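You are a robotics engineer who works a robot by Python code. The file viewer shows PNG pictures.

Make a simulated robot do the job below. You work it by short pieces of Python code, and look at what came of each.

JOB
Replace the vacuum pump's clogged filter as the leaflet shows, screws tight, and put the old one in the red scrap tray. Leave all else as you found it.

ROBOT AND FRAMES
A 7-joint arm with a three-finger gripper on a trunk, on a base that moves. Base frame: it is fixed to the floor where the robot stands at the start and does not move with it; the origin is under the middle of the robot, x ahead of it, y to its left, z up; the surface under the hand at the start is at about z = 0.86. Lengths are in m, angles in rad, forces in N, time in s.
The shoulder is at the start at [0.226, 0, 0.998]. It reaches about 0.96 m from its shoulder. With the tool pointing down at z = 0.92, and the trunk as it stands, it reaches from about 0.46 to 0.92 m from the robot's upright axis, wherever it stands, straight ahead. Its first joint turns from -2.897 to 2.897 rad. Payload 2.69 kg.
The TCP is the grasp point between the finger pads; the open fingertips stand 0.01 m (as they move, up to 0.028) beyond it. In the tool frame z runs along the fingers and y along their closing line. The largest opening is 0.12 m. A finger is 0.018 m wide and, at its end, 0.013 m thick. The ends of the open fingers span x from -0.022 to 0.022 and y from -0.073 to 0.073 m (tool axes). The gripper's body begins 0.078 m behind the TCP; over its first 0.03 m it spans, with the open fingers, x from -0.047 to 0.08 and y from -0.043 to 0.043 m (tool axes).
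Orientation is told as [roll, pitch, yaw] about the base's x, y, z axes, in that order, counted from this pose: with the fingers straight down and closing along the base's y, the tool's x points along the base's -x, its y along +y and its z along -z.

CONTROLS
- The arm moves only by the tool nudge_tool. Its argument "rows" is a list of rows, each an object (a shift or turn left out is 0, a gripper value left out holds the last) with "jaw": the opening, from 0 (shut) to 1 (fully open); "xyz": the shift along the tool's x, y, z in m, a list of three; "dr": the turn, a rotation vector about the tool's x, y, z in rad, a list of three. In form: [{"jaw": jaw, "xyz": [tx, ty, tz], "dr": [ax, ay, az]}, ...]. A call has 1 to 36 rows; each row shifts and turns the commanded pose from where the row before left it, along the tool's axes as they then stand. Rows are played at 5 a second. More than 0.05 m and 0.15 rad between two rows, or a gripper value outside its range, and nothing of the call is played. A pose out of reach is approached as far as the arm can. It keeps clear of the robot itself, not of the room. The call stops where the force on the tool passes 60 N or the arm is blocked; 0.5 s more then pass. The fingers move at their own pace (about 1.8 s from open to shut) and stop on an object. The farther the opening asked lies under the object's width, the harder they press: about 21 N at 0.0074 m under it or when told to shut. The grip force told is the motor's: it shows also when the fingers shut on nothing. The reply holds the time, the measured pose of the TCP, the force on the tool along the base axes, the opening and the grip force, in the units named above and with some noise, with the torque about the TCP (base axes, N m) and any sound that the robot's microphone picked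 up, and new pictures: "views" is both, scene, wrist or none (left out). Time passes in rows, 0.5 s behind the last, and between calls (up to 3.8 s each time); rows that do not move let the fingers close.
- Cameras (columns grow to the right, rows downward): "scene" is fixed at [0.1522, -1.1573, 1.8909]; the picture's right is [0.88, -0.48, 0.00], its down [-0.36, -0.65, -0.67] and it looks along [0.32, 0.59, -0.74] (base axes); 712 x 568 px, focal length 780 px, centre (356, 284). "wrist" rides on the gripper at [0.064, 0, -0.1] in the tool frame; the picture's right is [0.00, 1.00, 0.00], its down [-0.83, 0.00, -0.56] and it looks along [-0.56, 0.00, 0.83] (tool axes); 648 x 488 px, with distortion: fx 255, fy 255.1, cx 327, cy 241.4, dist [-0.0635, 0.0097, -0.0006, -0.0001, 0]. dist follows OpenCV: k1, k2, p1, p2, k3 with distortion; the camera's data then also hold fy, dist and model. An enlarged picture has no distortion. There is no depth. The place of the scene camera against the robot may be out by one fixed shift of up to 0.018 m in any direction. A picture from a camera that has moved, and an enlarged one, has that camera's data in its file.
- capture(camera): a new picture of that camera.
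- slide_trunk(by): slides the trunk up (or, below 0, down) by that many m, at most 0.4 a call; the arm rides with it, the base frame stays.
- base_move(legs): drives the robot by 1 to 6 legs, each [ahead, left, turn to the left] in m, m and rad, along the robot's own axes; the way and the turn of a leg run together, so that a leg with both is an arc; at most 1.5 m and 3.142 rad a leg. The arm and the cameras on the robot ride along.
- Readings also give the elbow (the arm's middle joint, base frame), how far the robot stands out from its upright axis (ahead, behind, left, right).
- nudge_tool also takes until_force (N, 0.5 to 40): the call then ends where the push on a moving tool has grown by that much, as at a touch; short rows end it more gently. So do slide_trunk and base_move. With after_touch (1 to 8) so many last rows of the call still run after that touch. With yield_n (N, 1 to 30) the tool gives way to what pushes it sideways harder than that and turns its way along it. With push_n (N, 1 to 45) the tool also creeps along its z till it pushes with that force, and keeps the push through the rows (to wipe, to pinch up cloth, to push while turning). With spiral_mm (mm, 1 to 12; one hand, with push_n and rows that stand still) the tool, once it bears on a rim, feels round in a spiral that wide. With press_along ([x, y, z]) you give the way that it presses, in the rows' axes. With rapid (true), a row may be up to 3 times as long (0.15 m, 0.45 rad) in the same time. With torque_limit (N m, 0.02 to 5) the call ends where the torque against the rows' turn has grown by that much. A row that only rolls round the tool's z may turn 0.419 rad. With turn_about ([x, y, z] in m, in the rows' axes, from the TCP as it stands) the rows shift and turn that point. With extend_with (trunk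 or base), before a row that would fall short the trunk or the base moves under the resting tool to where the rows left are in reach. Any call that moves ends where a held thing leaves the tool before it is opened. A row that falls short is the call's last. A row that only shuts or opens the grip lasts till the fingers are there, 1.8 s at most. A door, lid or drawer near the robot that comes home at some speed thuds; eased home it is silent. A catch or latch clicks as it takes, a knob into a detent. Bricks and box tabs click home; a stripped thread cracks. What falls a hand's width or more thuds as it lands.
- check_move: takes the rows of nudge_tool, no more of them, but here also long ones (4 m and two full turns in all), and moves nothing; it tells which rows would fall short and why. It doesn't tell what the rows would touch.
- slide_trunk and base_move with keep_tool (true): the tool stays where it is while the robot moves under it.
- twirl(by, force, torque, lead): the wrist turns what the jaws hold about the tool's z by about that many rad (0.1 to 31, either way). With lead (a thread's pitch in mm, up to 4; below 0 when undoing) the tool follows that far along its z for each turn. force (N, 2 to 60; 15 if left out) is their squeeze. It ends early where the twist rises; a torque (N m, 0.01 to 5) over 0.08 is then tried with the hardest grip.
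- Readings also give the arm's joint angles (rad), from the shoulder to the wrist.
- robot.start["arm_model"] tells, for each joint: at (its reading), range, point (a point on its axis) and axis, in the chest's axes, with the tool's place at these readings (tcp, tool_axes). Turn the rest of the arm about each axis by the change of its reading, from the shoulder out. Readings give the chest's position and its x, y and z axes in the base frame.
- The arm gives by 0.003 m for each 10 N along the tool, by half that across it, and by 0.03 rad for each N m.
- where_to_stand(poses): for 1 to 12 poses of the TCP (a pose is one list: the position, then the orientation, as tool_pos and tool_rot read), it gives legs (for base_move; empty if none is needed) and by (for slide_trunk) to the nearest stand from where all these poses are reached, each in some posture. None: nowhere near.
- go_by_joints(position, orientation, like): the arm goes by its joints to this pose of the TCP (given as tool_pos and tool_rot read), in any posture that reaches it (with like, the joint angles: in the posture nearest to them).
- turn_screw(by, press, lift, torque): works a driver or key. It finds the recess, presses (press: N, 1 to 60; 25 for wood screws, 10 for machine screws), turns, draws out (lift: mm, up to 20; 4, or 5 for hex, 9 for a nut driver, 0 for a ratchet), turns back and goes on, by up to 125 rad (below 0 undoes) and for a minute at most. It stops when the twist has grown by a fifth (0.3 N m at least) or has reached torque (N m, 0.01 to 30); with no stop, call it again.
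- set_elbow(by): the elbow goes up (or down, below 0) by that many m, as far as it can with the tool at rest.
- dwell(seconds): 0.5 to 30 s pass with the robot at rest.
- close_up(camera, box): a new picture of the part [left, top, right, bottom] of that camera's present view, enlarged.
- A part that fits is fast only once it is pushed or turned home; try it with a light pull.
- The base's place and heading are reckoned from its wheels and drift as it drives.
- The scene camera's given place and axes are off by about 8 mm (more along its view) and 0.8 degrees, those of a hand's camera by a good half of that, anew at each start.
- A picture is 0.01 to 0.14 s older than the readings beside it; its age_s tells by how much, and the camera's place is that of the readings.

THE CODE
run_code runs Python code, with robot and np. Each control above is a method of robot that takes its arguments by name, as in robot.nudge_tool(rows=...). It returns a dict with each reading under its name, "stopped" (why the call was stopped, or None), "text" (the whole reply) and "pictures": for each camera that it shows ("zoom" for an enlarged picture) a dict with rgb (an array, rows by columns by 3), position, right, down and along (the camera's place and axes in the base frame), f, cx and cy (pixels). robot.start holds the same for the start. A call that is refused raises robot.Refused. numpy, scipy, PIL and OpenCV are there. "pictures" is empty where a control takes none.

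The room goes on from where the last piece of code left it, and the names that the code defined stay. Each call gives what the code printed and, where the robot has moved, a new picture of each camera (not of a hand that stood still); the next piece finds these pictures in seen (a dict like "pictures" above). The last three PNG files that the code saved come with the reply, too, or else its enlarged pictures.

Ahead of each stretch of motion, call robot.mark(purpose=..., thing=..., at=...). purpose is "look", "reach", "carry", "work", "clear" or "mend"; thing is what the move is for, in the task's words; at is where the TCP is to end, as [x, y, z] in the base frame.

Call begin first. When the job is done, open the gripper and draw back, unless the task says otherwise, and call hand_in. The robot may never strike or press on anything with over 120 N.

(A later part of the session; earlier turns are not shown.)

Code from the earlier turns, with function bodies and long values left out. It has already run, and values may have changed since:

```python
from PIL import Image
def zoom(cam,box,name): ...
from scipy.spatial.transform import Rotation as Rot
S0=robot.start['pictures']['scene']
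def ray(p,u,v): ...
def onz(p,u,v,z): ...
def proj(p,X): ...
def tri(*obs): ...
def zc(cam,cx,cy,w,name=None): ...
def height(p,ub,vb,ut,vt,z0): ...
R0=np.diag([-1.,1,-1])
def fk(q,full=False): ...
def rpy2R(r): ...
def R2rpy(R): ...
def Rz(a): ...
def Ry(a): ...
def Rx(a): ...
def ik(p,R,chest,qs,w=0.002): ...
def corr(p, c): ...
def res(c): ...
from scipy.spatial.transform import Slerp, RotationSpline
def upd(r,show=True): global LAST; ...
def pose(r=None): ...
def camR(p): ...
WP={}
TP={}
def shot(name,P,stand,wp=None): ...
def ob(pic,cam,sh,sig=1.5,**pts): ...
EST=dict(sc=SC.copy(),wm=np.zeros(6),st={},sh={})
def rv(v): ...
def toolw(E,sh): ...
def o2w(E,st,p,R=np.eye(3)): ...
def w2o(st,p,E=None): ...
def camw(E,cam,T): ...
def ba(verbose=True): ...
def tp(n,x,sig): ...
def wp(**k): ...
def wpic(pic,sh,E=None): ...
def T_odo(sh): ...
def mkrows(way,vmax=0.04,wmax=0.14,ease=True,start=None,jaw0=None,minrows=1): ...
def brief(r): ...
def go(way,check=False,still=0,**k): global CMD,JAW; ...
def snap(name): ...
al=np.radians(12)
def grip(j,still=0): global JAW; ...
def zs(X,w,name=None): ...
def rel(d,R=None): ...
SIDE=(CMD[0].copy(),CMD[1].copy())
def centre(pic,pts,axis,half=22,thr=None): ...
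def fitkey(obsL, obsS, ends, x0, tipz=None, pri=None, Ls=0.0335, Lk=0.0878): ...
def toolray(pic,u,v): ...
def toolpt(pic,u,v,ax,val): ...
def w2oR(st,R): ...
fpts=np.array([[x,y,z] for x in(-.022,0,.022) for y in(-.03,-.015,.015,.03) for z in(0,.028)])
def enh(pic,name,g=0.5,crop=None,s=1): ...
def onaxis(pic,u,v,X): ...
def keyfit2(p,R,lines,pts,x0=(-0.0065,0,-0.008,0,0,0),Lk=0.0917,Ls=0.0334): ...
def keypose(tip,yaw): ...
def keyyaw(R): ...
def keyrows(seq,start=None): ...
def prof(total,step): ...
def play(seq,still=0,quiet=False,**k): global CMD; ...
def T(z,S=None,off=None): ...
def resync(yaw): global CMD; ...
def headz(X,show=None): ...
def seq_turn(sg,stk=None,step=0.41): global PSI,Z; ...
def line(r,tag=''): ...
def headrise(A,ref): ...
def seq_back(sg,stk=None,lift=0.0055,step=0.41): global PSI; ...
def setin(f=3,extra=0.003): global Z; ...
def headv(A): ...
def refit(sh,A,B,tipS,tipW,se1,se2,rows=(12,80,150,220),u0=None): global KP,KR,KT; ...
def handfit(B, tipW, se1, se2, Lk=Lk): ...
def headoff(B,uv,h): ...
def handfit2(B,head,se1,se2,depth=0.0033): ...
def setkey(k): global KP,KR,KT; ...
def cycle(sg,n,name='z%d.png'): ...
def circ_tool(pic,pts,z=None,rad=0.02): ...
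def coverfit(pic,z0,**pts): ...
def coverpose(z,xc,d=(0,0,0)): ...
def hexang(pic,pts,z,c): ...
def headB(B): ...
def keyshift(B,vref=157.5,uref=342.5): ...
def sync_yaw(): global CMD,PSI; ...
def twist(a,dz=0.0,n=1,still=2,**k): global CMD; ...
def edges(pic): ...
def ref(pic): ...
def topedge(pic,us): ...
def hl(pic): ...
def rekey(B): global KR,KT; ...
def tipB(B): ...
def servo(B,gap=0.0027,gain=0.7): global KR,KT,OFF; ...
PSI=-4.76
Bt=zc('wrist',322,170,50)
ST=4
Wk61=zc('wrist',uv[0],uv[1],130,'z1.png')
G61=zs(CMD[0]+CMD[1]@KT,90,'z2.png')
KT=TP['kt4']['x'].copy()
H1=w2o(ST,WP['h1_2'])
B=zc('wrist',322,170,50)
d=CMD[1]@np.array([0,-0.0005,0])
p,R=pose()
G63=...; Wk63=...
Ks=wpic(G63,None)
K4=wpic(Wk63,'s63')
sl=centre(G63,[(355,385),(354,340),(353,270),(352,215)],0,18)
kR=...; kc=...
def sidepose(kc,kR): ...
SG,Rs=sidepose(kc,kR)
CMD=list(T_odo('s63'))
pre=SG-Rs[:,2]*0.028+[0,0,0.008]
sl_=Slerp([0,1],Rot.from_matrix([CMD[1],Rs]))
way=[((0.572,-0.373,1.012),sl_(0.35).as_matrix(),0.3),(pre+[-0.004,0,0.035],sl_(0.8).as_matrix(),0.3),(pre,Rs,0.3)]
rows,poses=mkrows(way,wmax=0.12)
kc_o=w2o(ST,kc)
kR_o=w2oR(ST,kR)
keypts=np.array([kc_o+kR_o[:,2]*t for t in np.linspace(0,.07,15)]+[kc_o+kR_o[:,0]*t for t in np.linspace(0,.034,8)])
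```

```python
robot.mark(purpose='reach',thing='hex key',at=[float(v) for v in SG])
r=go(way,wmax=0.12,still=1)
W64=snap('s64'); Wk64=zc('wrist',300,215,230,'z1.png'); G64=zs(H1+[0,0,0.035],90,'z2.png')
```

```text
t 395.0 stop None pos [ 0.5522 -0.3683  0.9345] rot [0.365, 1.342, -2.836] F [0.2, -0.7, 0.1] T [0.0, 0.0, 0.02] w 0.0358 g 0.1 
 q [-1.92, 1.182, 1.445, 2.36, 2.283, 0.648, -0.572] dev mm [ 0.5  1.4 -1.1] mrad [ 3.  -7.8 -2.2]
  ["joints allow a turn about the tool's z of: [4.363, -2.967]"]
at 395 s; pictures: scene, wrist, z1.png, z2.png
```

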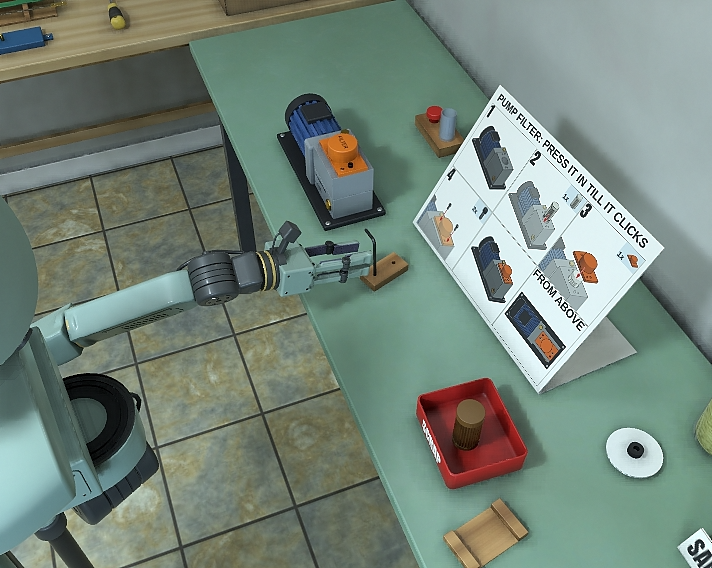

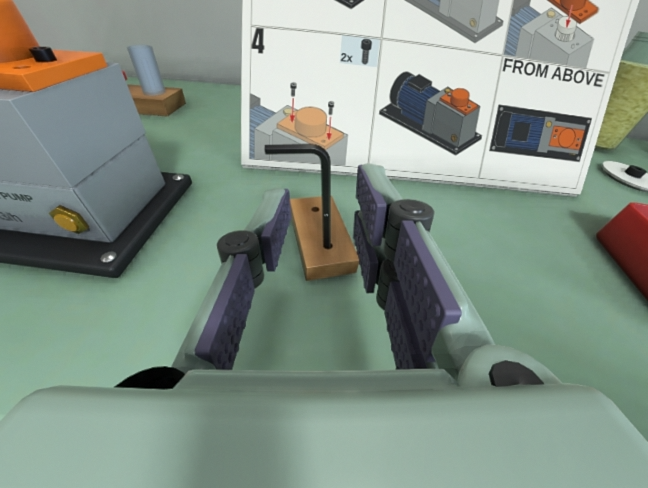

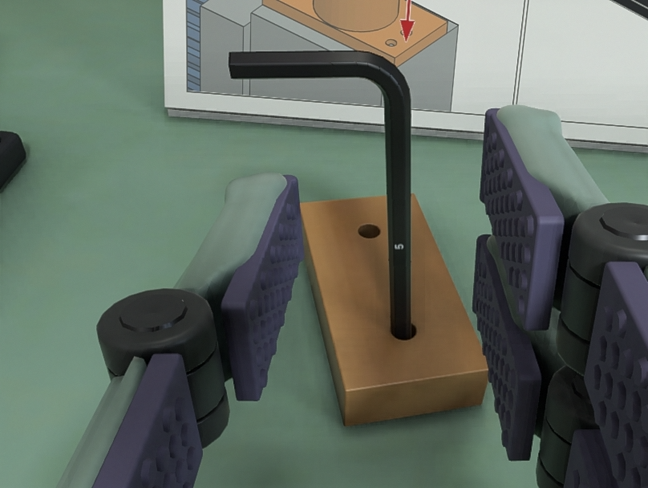

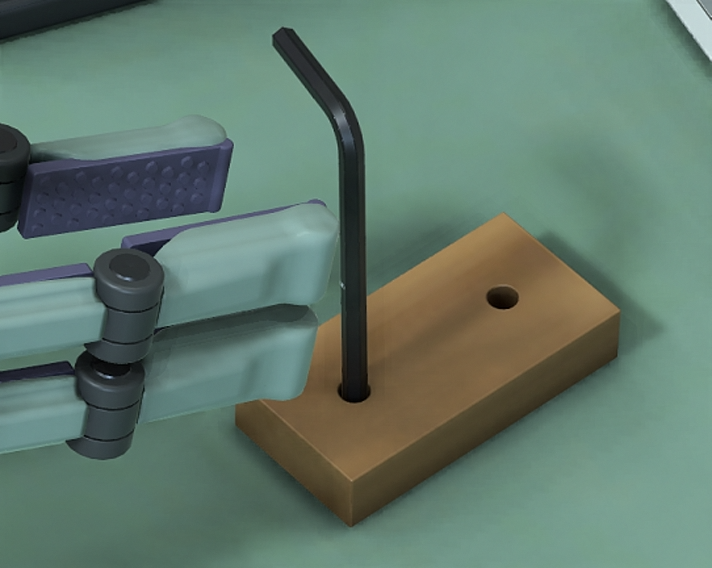

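```python
ob(Wk64,'w','s64',1.5,h1_2=(404,331.5),h2_2=(369,231),hA_2=(344,391),hB_2=(487,370),hC_2=(415,194));ba(False)
Kw=wpic(Wk64,'s64');Ks=wpic(G64,None);K4=wpic(Wk63,'s63')
wl=centre(Wk64,[(401,305),(400,275),(398,180),(398,150)],0,20);ws=centre(Wk64,[(250,65),(290,65),(330,65)],1,20);sl=centre(G64,[(354,370),(352,200),(351,175)],0,19);ss=centre(G64,[(322,90),(305,68),(293,52)],0,24)
kc,kR=fitkey([(Kw,*a[:2]) for a in wl]+[(Ks,*a[:2]) for a in sl]+[(K4,322,150),(K4,319,220)],[(Kw,*a[:2]) for a in ws]+[(Ks,*a[:2]) for a in ss]+[(K4,317,330),(K4,318,390)],[(Kw,230,65,'s'),(Ks,282,35,'s'),(K4,318.5,413,'s')],(kc,kR),pri=lambda c,R,L:[(c+R[:,2]*L)[2]-0.860,(L-0.0917)*0.5],Lk=0.0917,Ls=0.033)
SG,Rs=sidepose(kc,kR); SG=SG+Rs@np.array([-0.001,0,-0.0008]);print(SG,R2rpy(Rs))
CMD=list(T_odo('s64'))
r=go([(SG-Rs[:,2]*0.012,Rs,0.2),(SG,Rs,0.14)],vmax=0.014)
r=grip(0.0)
W65=snap('s65'); Wk65=zc('wrist',300,200,220,'z1.png'); G65=zs(H1+[0,0,0.035],90,'z2.png')
```

```text
res mm [ 0.07  0.08  0.01  0.01 -0.18 -0.12 -0.1   0.18  0.12  0.02 -0.02 -0.05  0.03  0.02  0.02 -0.09  0.02 -0.03 -0.03 -0.08  0.14 -0.06  0.01  0.
  0.04  0.03  0.04  0.04  0.09  0.18] Ls 0.033396909289471886 Lk 0.09206276253126784
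[ 0.578  -0.3722  0.9207] [ 0.395   1.3314 -2.812 ]
t 396.1 stop None pos [ 0.5782 -0.3735  0.9199] rot [0.379, 1.33, -2.824] F [0.7, -0.7, 0.0] T [-0.03, 0.02, 0.03] w 0.0169 g 0.0 
 q [-1.843, 1.155, 1.459, 2.306, 2.347, 0.656, -0.593] dev mm [ 0.2 -1.3 -0.8] mrad [3.2 2.5 3.5]
  ["joints allow a turn about the tool's z of: [4.363, -3.142]"]
t 396.9 stop None pos [ 0.5781 -0.3733  0.92  ] rot [0.379, 1.332, -2.824] F [0.4, -0.2, 0.8] T [0.0, -0.02, -0.01] w 0.0059 g 20.0 
 q [-1.843, 1.154, 1.459, 2.306, 2.347, 0.656, -0.593] dev mm [ 0.1 -1.1 -0.7] mrad [3.8 0.6 3.5]
  ['mean force: [-0.1, -0.02, -0.18]', "joints allow a turn about the tool's z of: [4.363, -3.142]"]
at 397 s; pictures: scene, wrist, z1.png, z2.png
```

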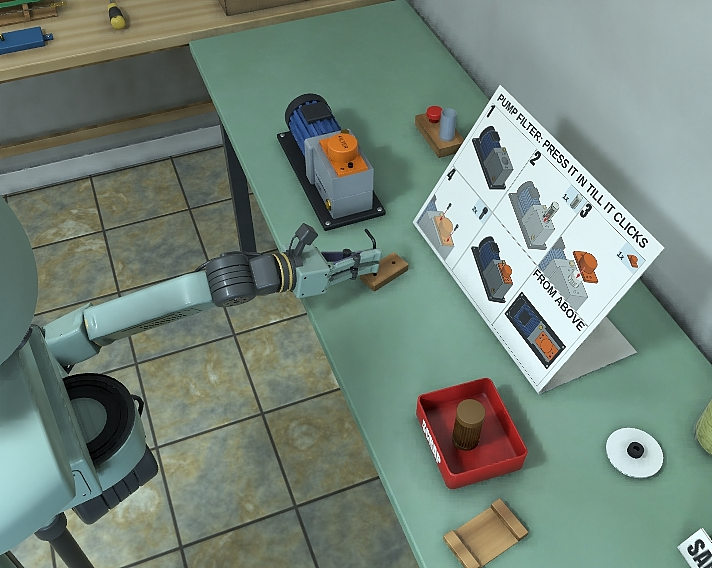

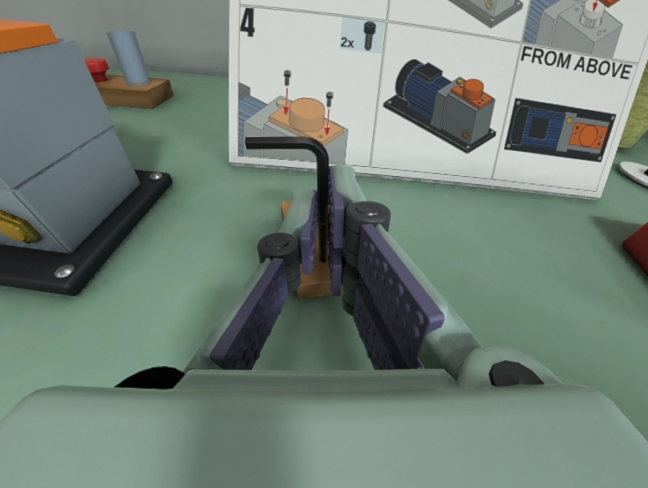

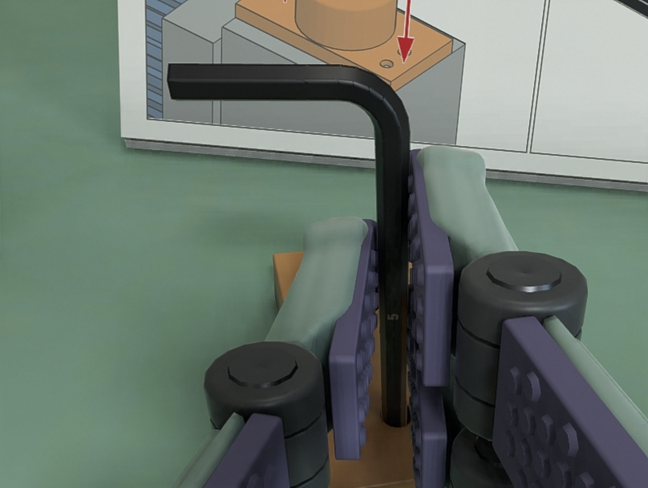

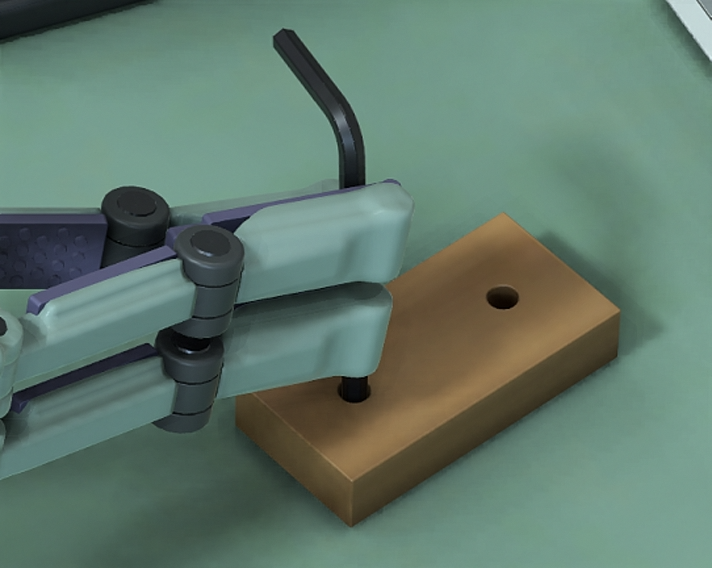

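```python
pw,Rw=toolw(EST,'s4'); KGp=w2o(ST,pw);KGR=w2oR(ST,Rw); KGp=KGp-KGR[:,0]*0.0008;print(KGp,R2rpy(KGR))
CMD=list(T_odo('s65')); up=-w2oR(ST,kR)[:,2]
way=[(CMD[0]+up*0.03,CMD[1]),(CMD[0]+[0,-0.03,0.08],Rz(np.pi-0.05)@Ry(1.25)@R0),((0.545,-0.66,1.04),Rz(np.pi)@Ry(0.45)@R0),((0.517,-0.84,0.99),Rz(np.pi+0.06)@Ry(-0.15)@R0),(KGp+[0,0,0.022],KGR)]
go(way,check=True,vmax=0.035,wmax=0.11)
robot.mark(purpose='carry',thing='hex key',at=[float(v) for v in KGp])
r=go(way,vmax=0.035,wmax=0.11,still=1)
W66=snap('s66'); Wk66=zc('wrist',300,190,220,'z1.png'); G66=zs(KGp+[0,0,-0.005],120,'z2.png')
```

```text
[ 0.509  -0.8705  0.895 ] [-0.0015 -0.2121 -3.0758]
20 rows every row is in reach
t 401.5 stop None pos [ 0.5056 -0.8695  0.916 ] rot [0.0, -0.216, -3.076] F [-0.6, 0.4, -0.2] T [0.01, 0.0, 0.03] w 0.0059 g 20.2 
 q [-0.25, 1.855, 1.491, 1.501, 1.079, 1.716, -1.365] dev mm [-3.4  1.  -1. ] mrad [-1.7  3.8  0.2]
  ["joints allow a turn about the tool's z of: [4.363, -1.745]"]
at 401 s; pictures: scene, wrist, z1.png, z2.png
```

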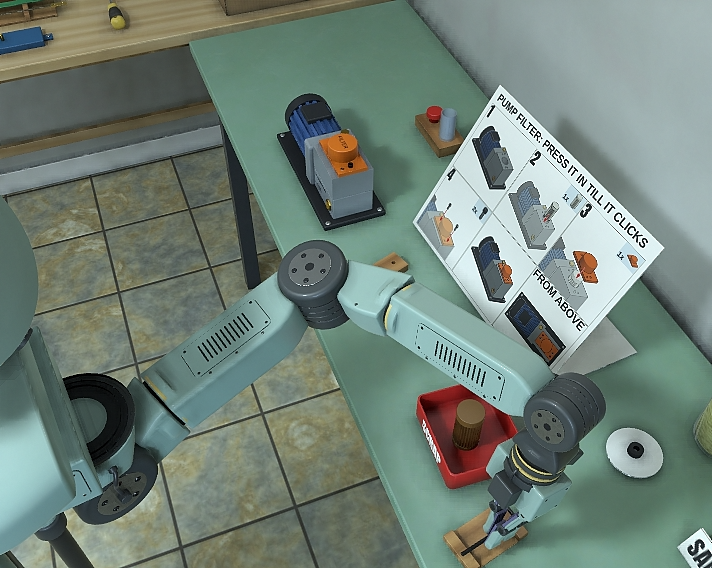

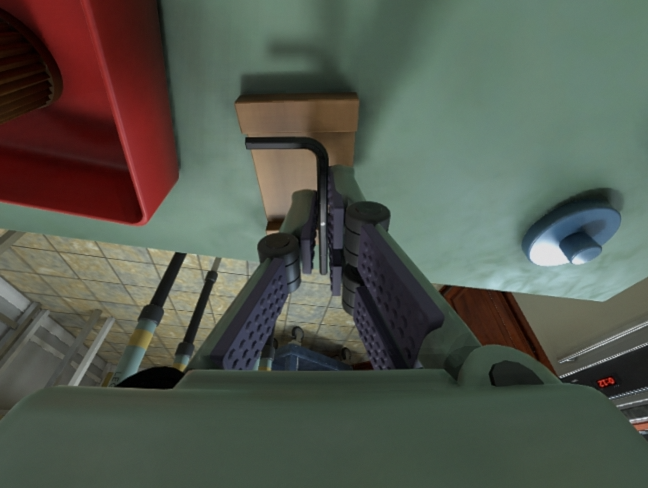

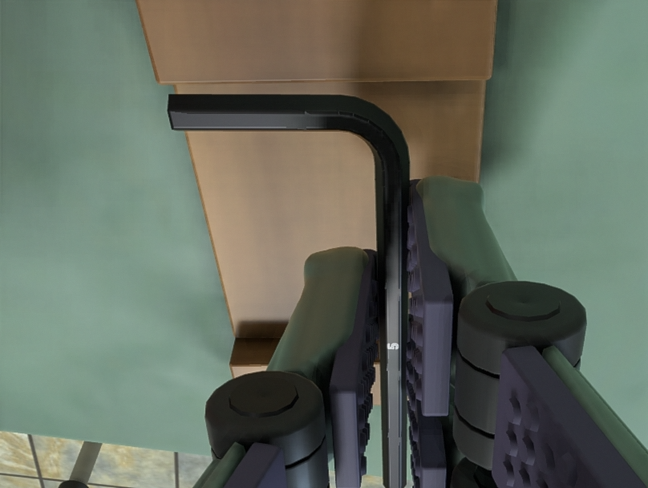

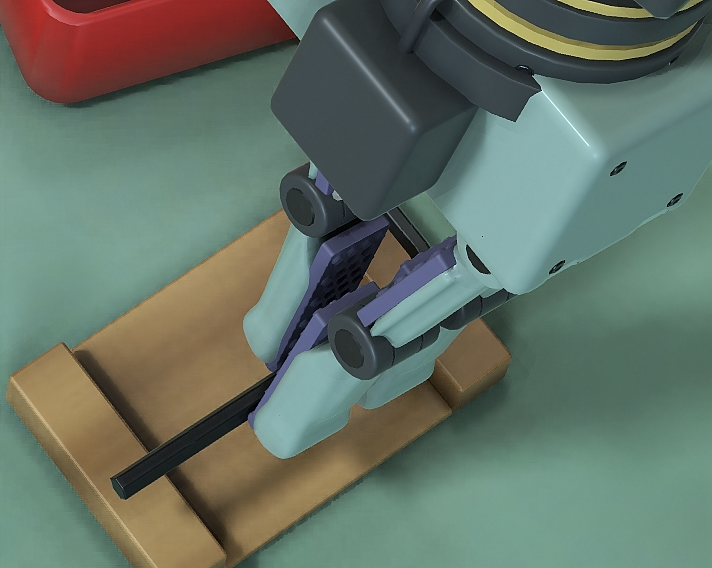

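```python
ob(Wk66,'w','s66',1.5,rF=(158,83),rE=(492,79));ob(G66,'s','s66',1.5,c1=(618,169),c3=(557,267),c4=(674,200));ba()
pw,Rw=toolw(EST,'s4'); KGp=w2o(ST,pw);KGR=w2oR(ST,Rw); KGp=KGp-KGR[:,0]*0.0008
CMD=list(T_odo('s66'));print(KGp,CMD[0])
r=go([(KGp+[0,0,0.008],KGR),(KGp+[0,0,-0.002],KGR)],vmax=0.0035,ease=False,until_force=2.5)
Wk67=zc('wrist',300,200,220,'z1.png'); G67=zs(KGp+[0,0,-0.01],110,'z2.png')
```

```text
rms 0.3 0.46 sc [-0.0084  0.0039 -0.0004 -0.0207 -0.0072 -0.0044] wm [-0.0041  0.0023  0.0011 -0.0033  0.0021 -0.0002] st {1: array([ 0.0007, -0.0014,  0.0017]), 2: array([-0.0004, -0.0029,  0.0007]), 3: array([ 0.0007, -0.0011,  0.0024]), 4: array([-0.0003, -0.0014,  0.0036])}
bad []
[ 0.5108 -0.872   0.8949] [ 0.5057 -0.8689  0.9161]
t 403.8 stop stopped in row 8: the force on the tool changed by as much as was asked; the commanded pose now lies on the row's line, as far along as the tool got pos [ 0.513  -0.8743  0.8959] rot [0.0, -0.215, -3.076] F [0.1, 0.8, 0.0] T [0.02, 0.0, -0.02] w 0.0059 g 20.1 
 q [-0.237, 1.829, 1.518, 1.494, 1.107, 1.689, -1.354] dev mm [0. 0. 0.] mrad [0. 0. 0.]
  ["joints allow a turn about the tool's z of: [4.363, -1.745]", "stopped in row 8: the force on the tool changed by as much as was asked; the commanded pose now lies on the row's line, as far along as the tool got"]
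at 404 s; pictures: scene, wrist, z1.png, z2.png
```

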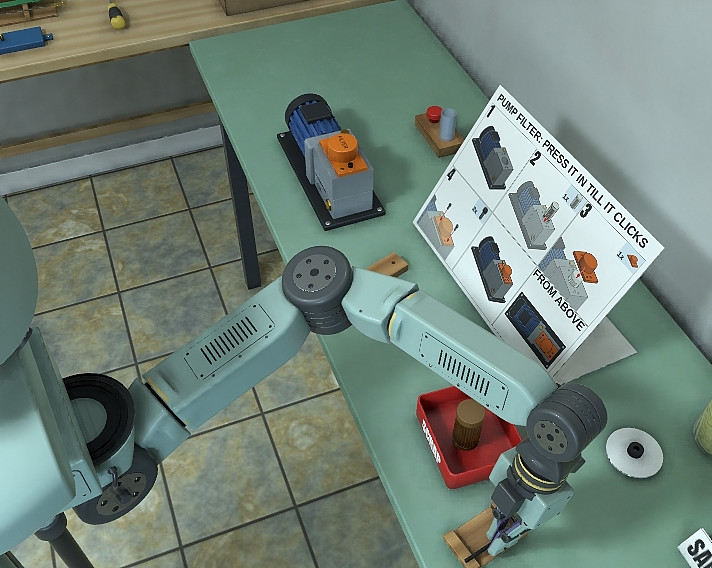

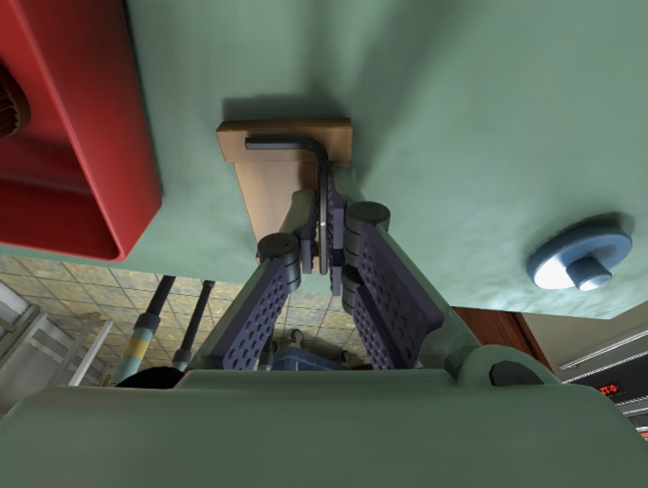

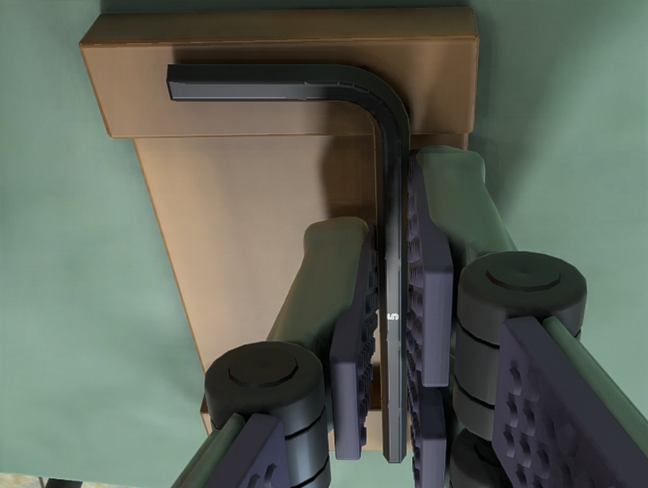

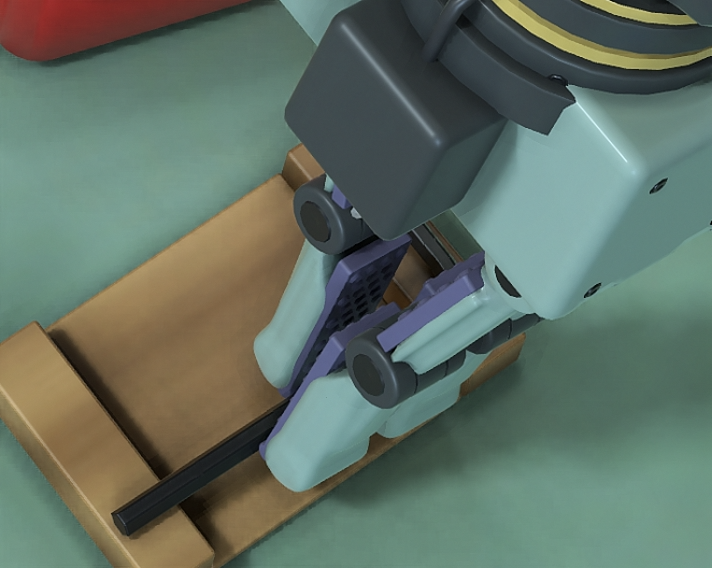

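```python
end=np.array([0.46,-0.86,1.05])
robot.mark(purpose='clear',thing='hex key',at=[float(v) for v in end])
rows,poses=mkrows([(CMD[0]+[0.003,0,0.04],CMD[1],0.3),(end,Rz(np.pi+0.07)@R0,1.0)],vmax=0.035,jaw0=0.2)
r=upd(robot.nudge_tool(rows=[dict(jaw=0.2)]+rows+[dict(jaw=1.0)]),False);JAW=1.0;CMD=list(poses[-1]);brief(r)
F1=zc('scene',343,155,70,'z1.png');F2=zc('wrist',324,160,300,'z2.png')
S9=robot.capture(camera='scene')['pictures']['scene']
Image.fromarray(np.concatenate([S0['rgb'],S9['rgb']],1)).save('z3.png')
```

```text
t 406.3 stop None pos [ 0.458  -0.8573  1.0496] rot [-0.003, 0.003, -3.073] F [-0.1, 0.1, 0.5] T [-0.02, -0.01, 0.01] w 0.1201 g 0.0 
 q [-0.321, 2.082, 1.272, 1.611, 1.035, 1.812, -1.497] dev mm [-2.   2.7 -0.4] mrad [ 3.2 -2.8 -1.4]
  ["joints allow a turn about the tool's z of: [4.538, -1.396]"]
at 406 s; pictures: scene, wrist, z1.png, z2.png, z3.png
```

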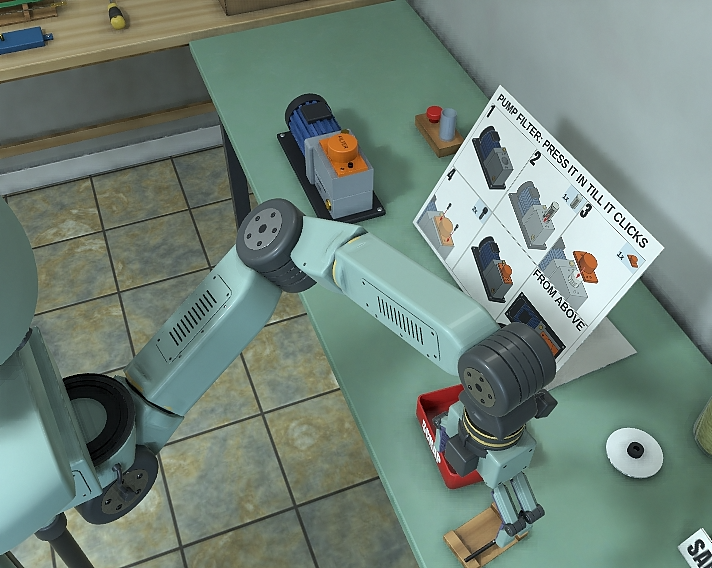

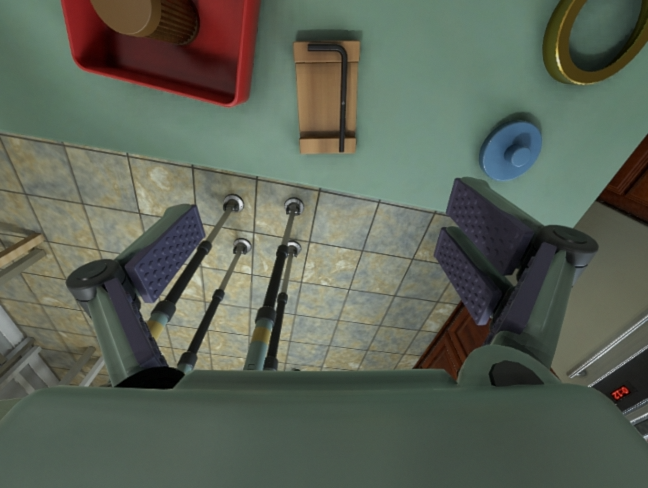

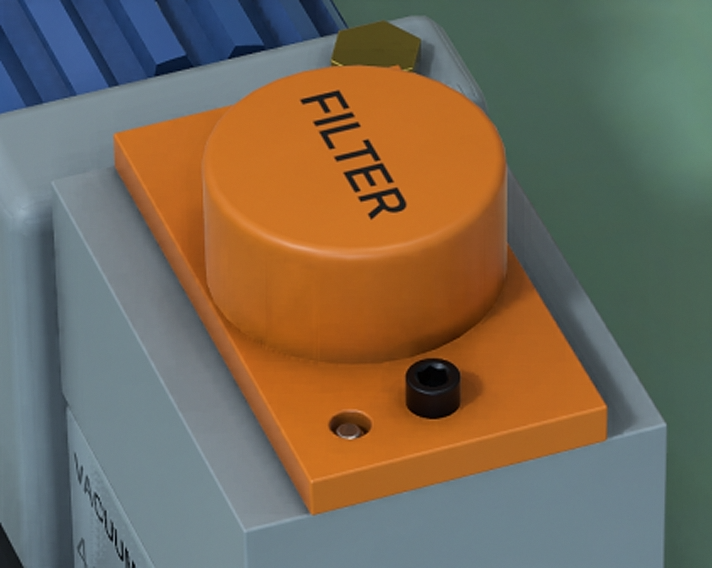

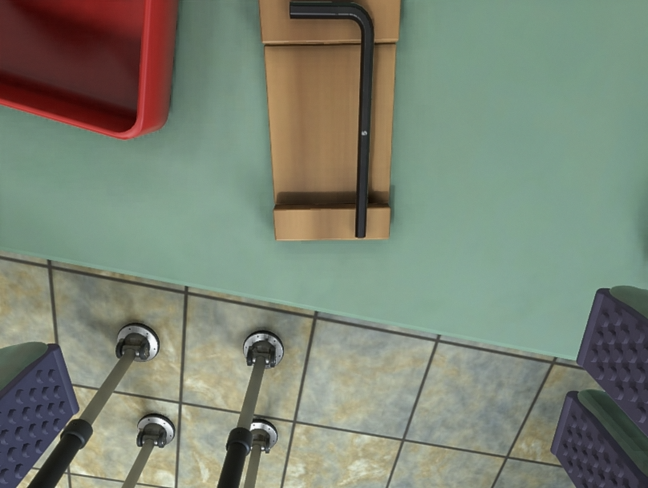

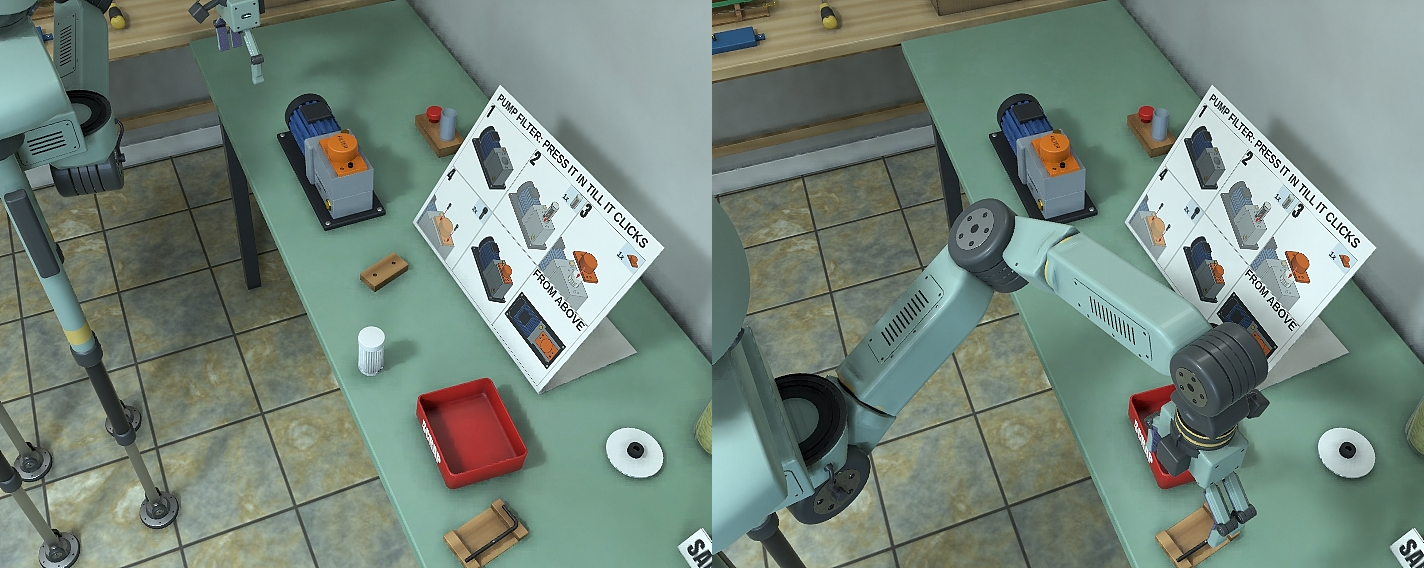

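Request:
hand_in()

```text
Handed in.
```

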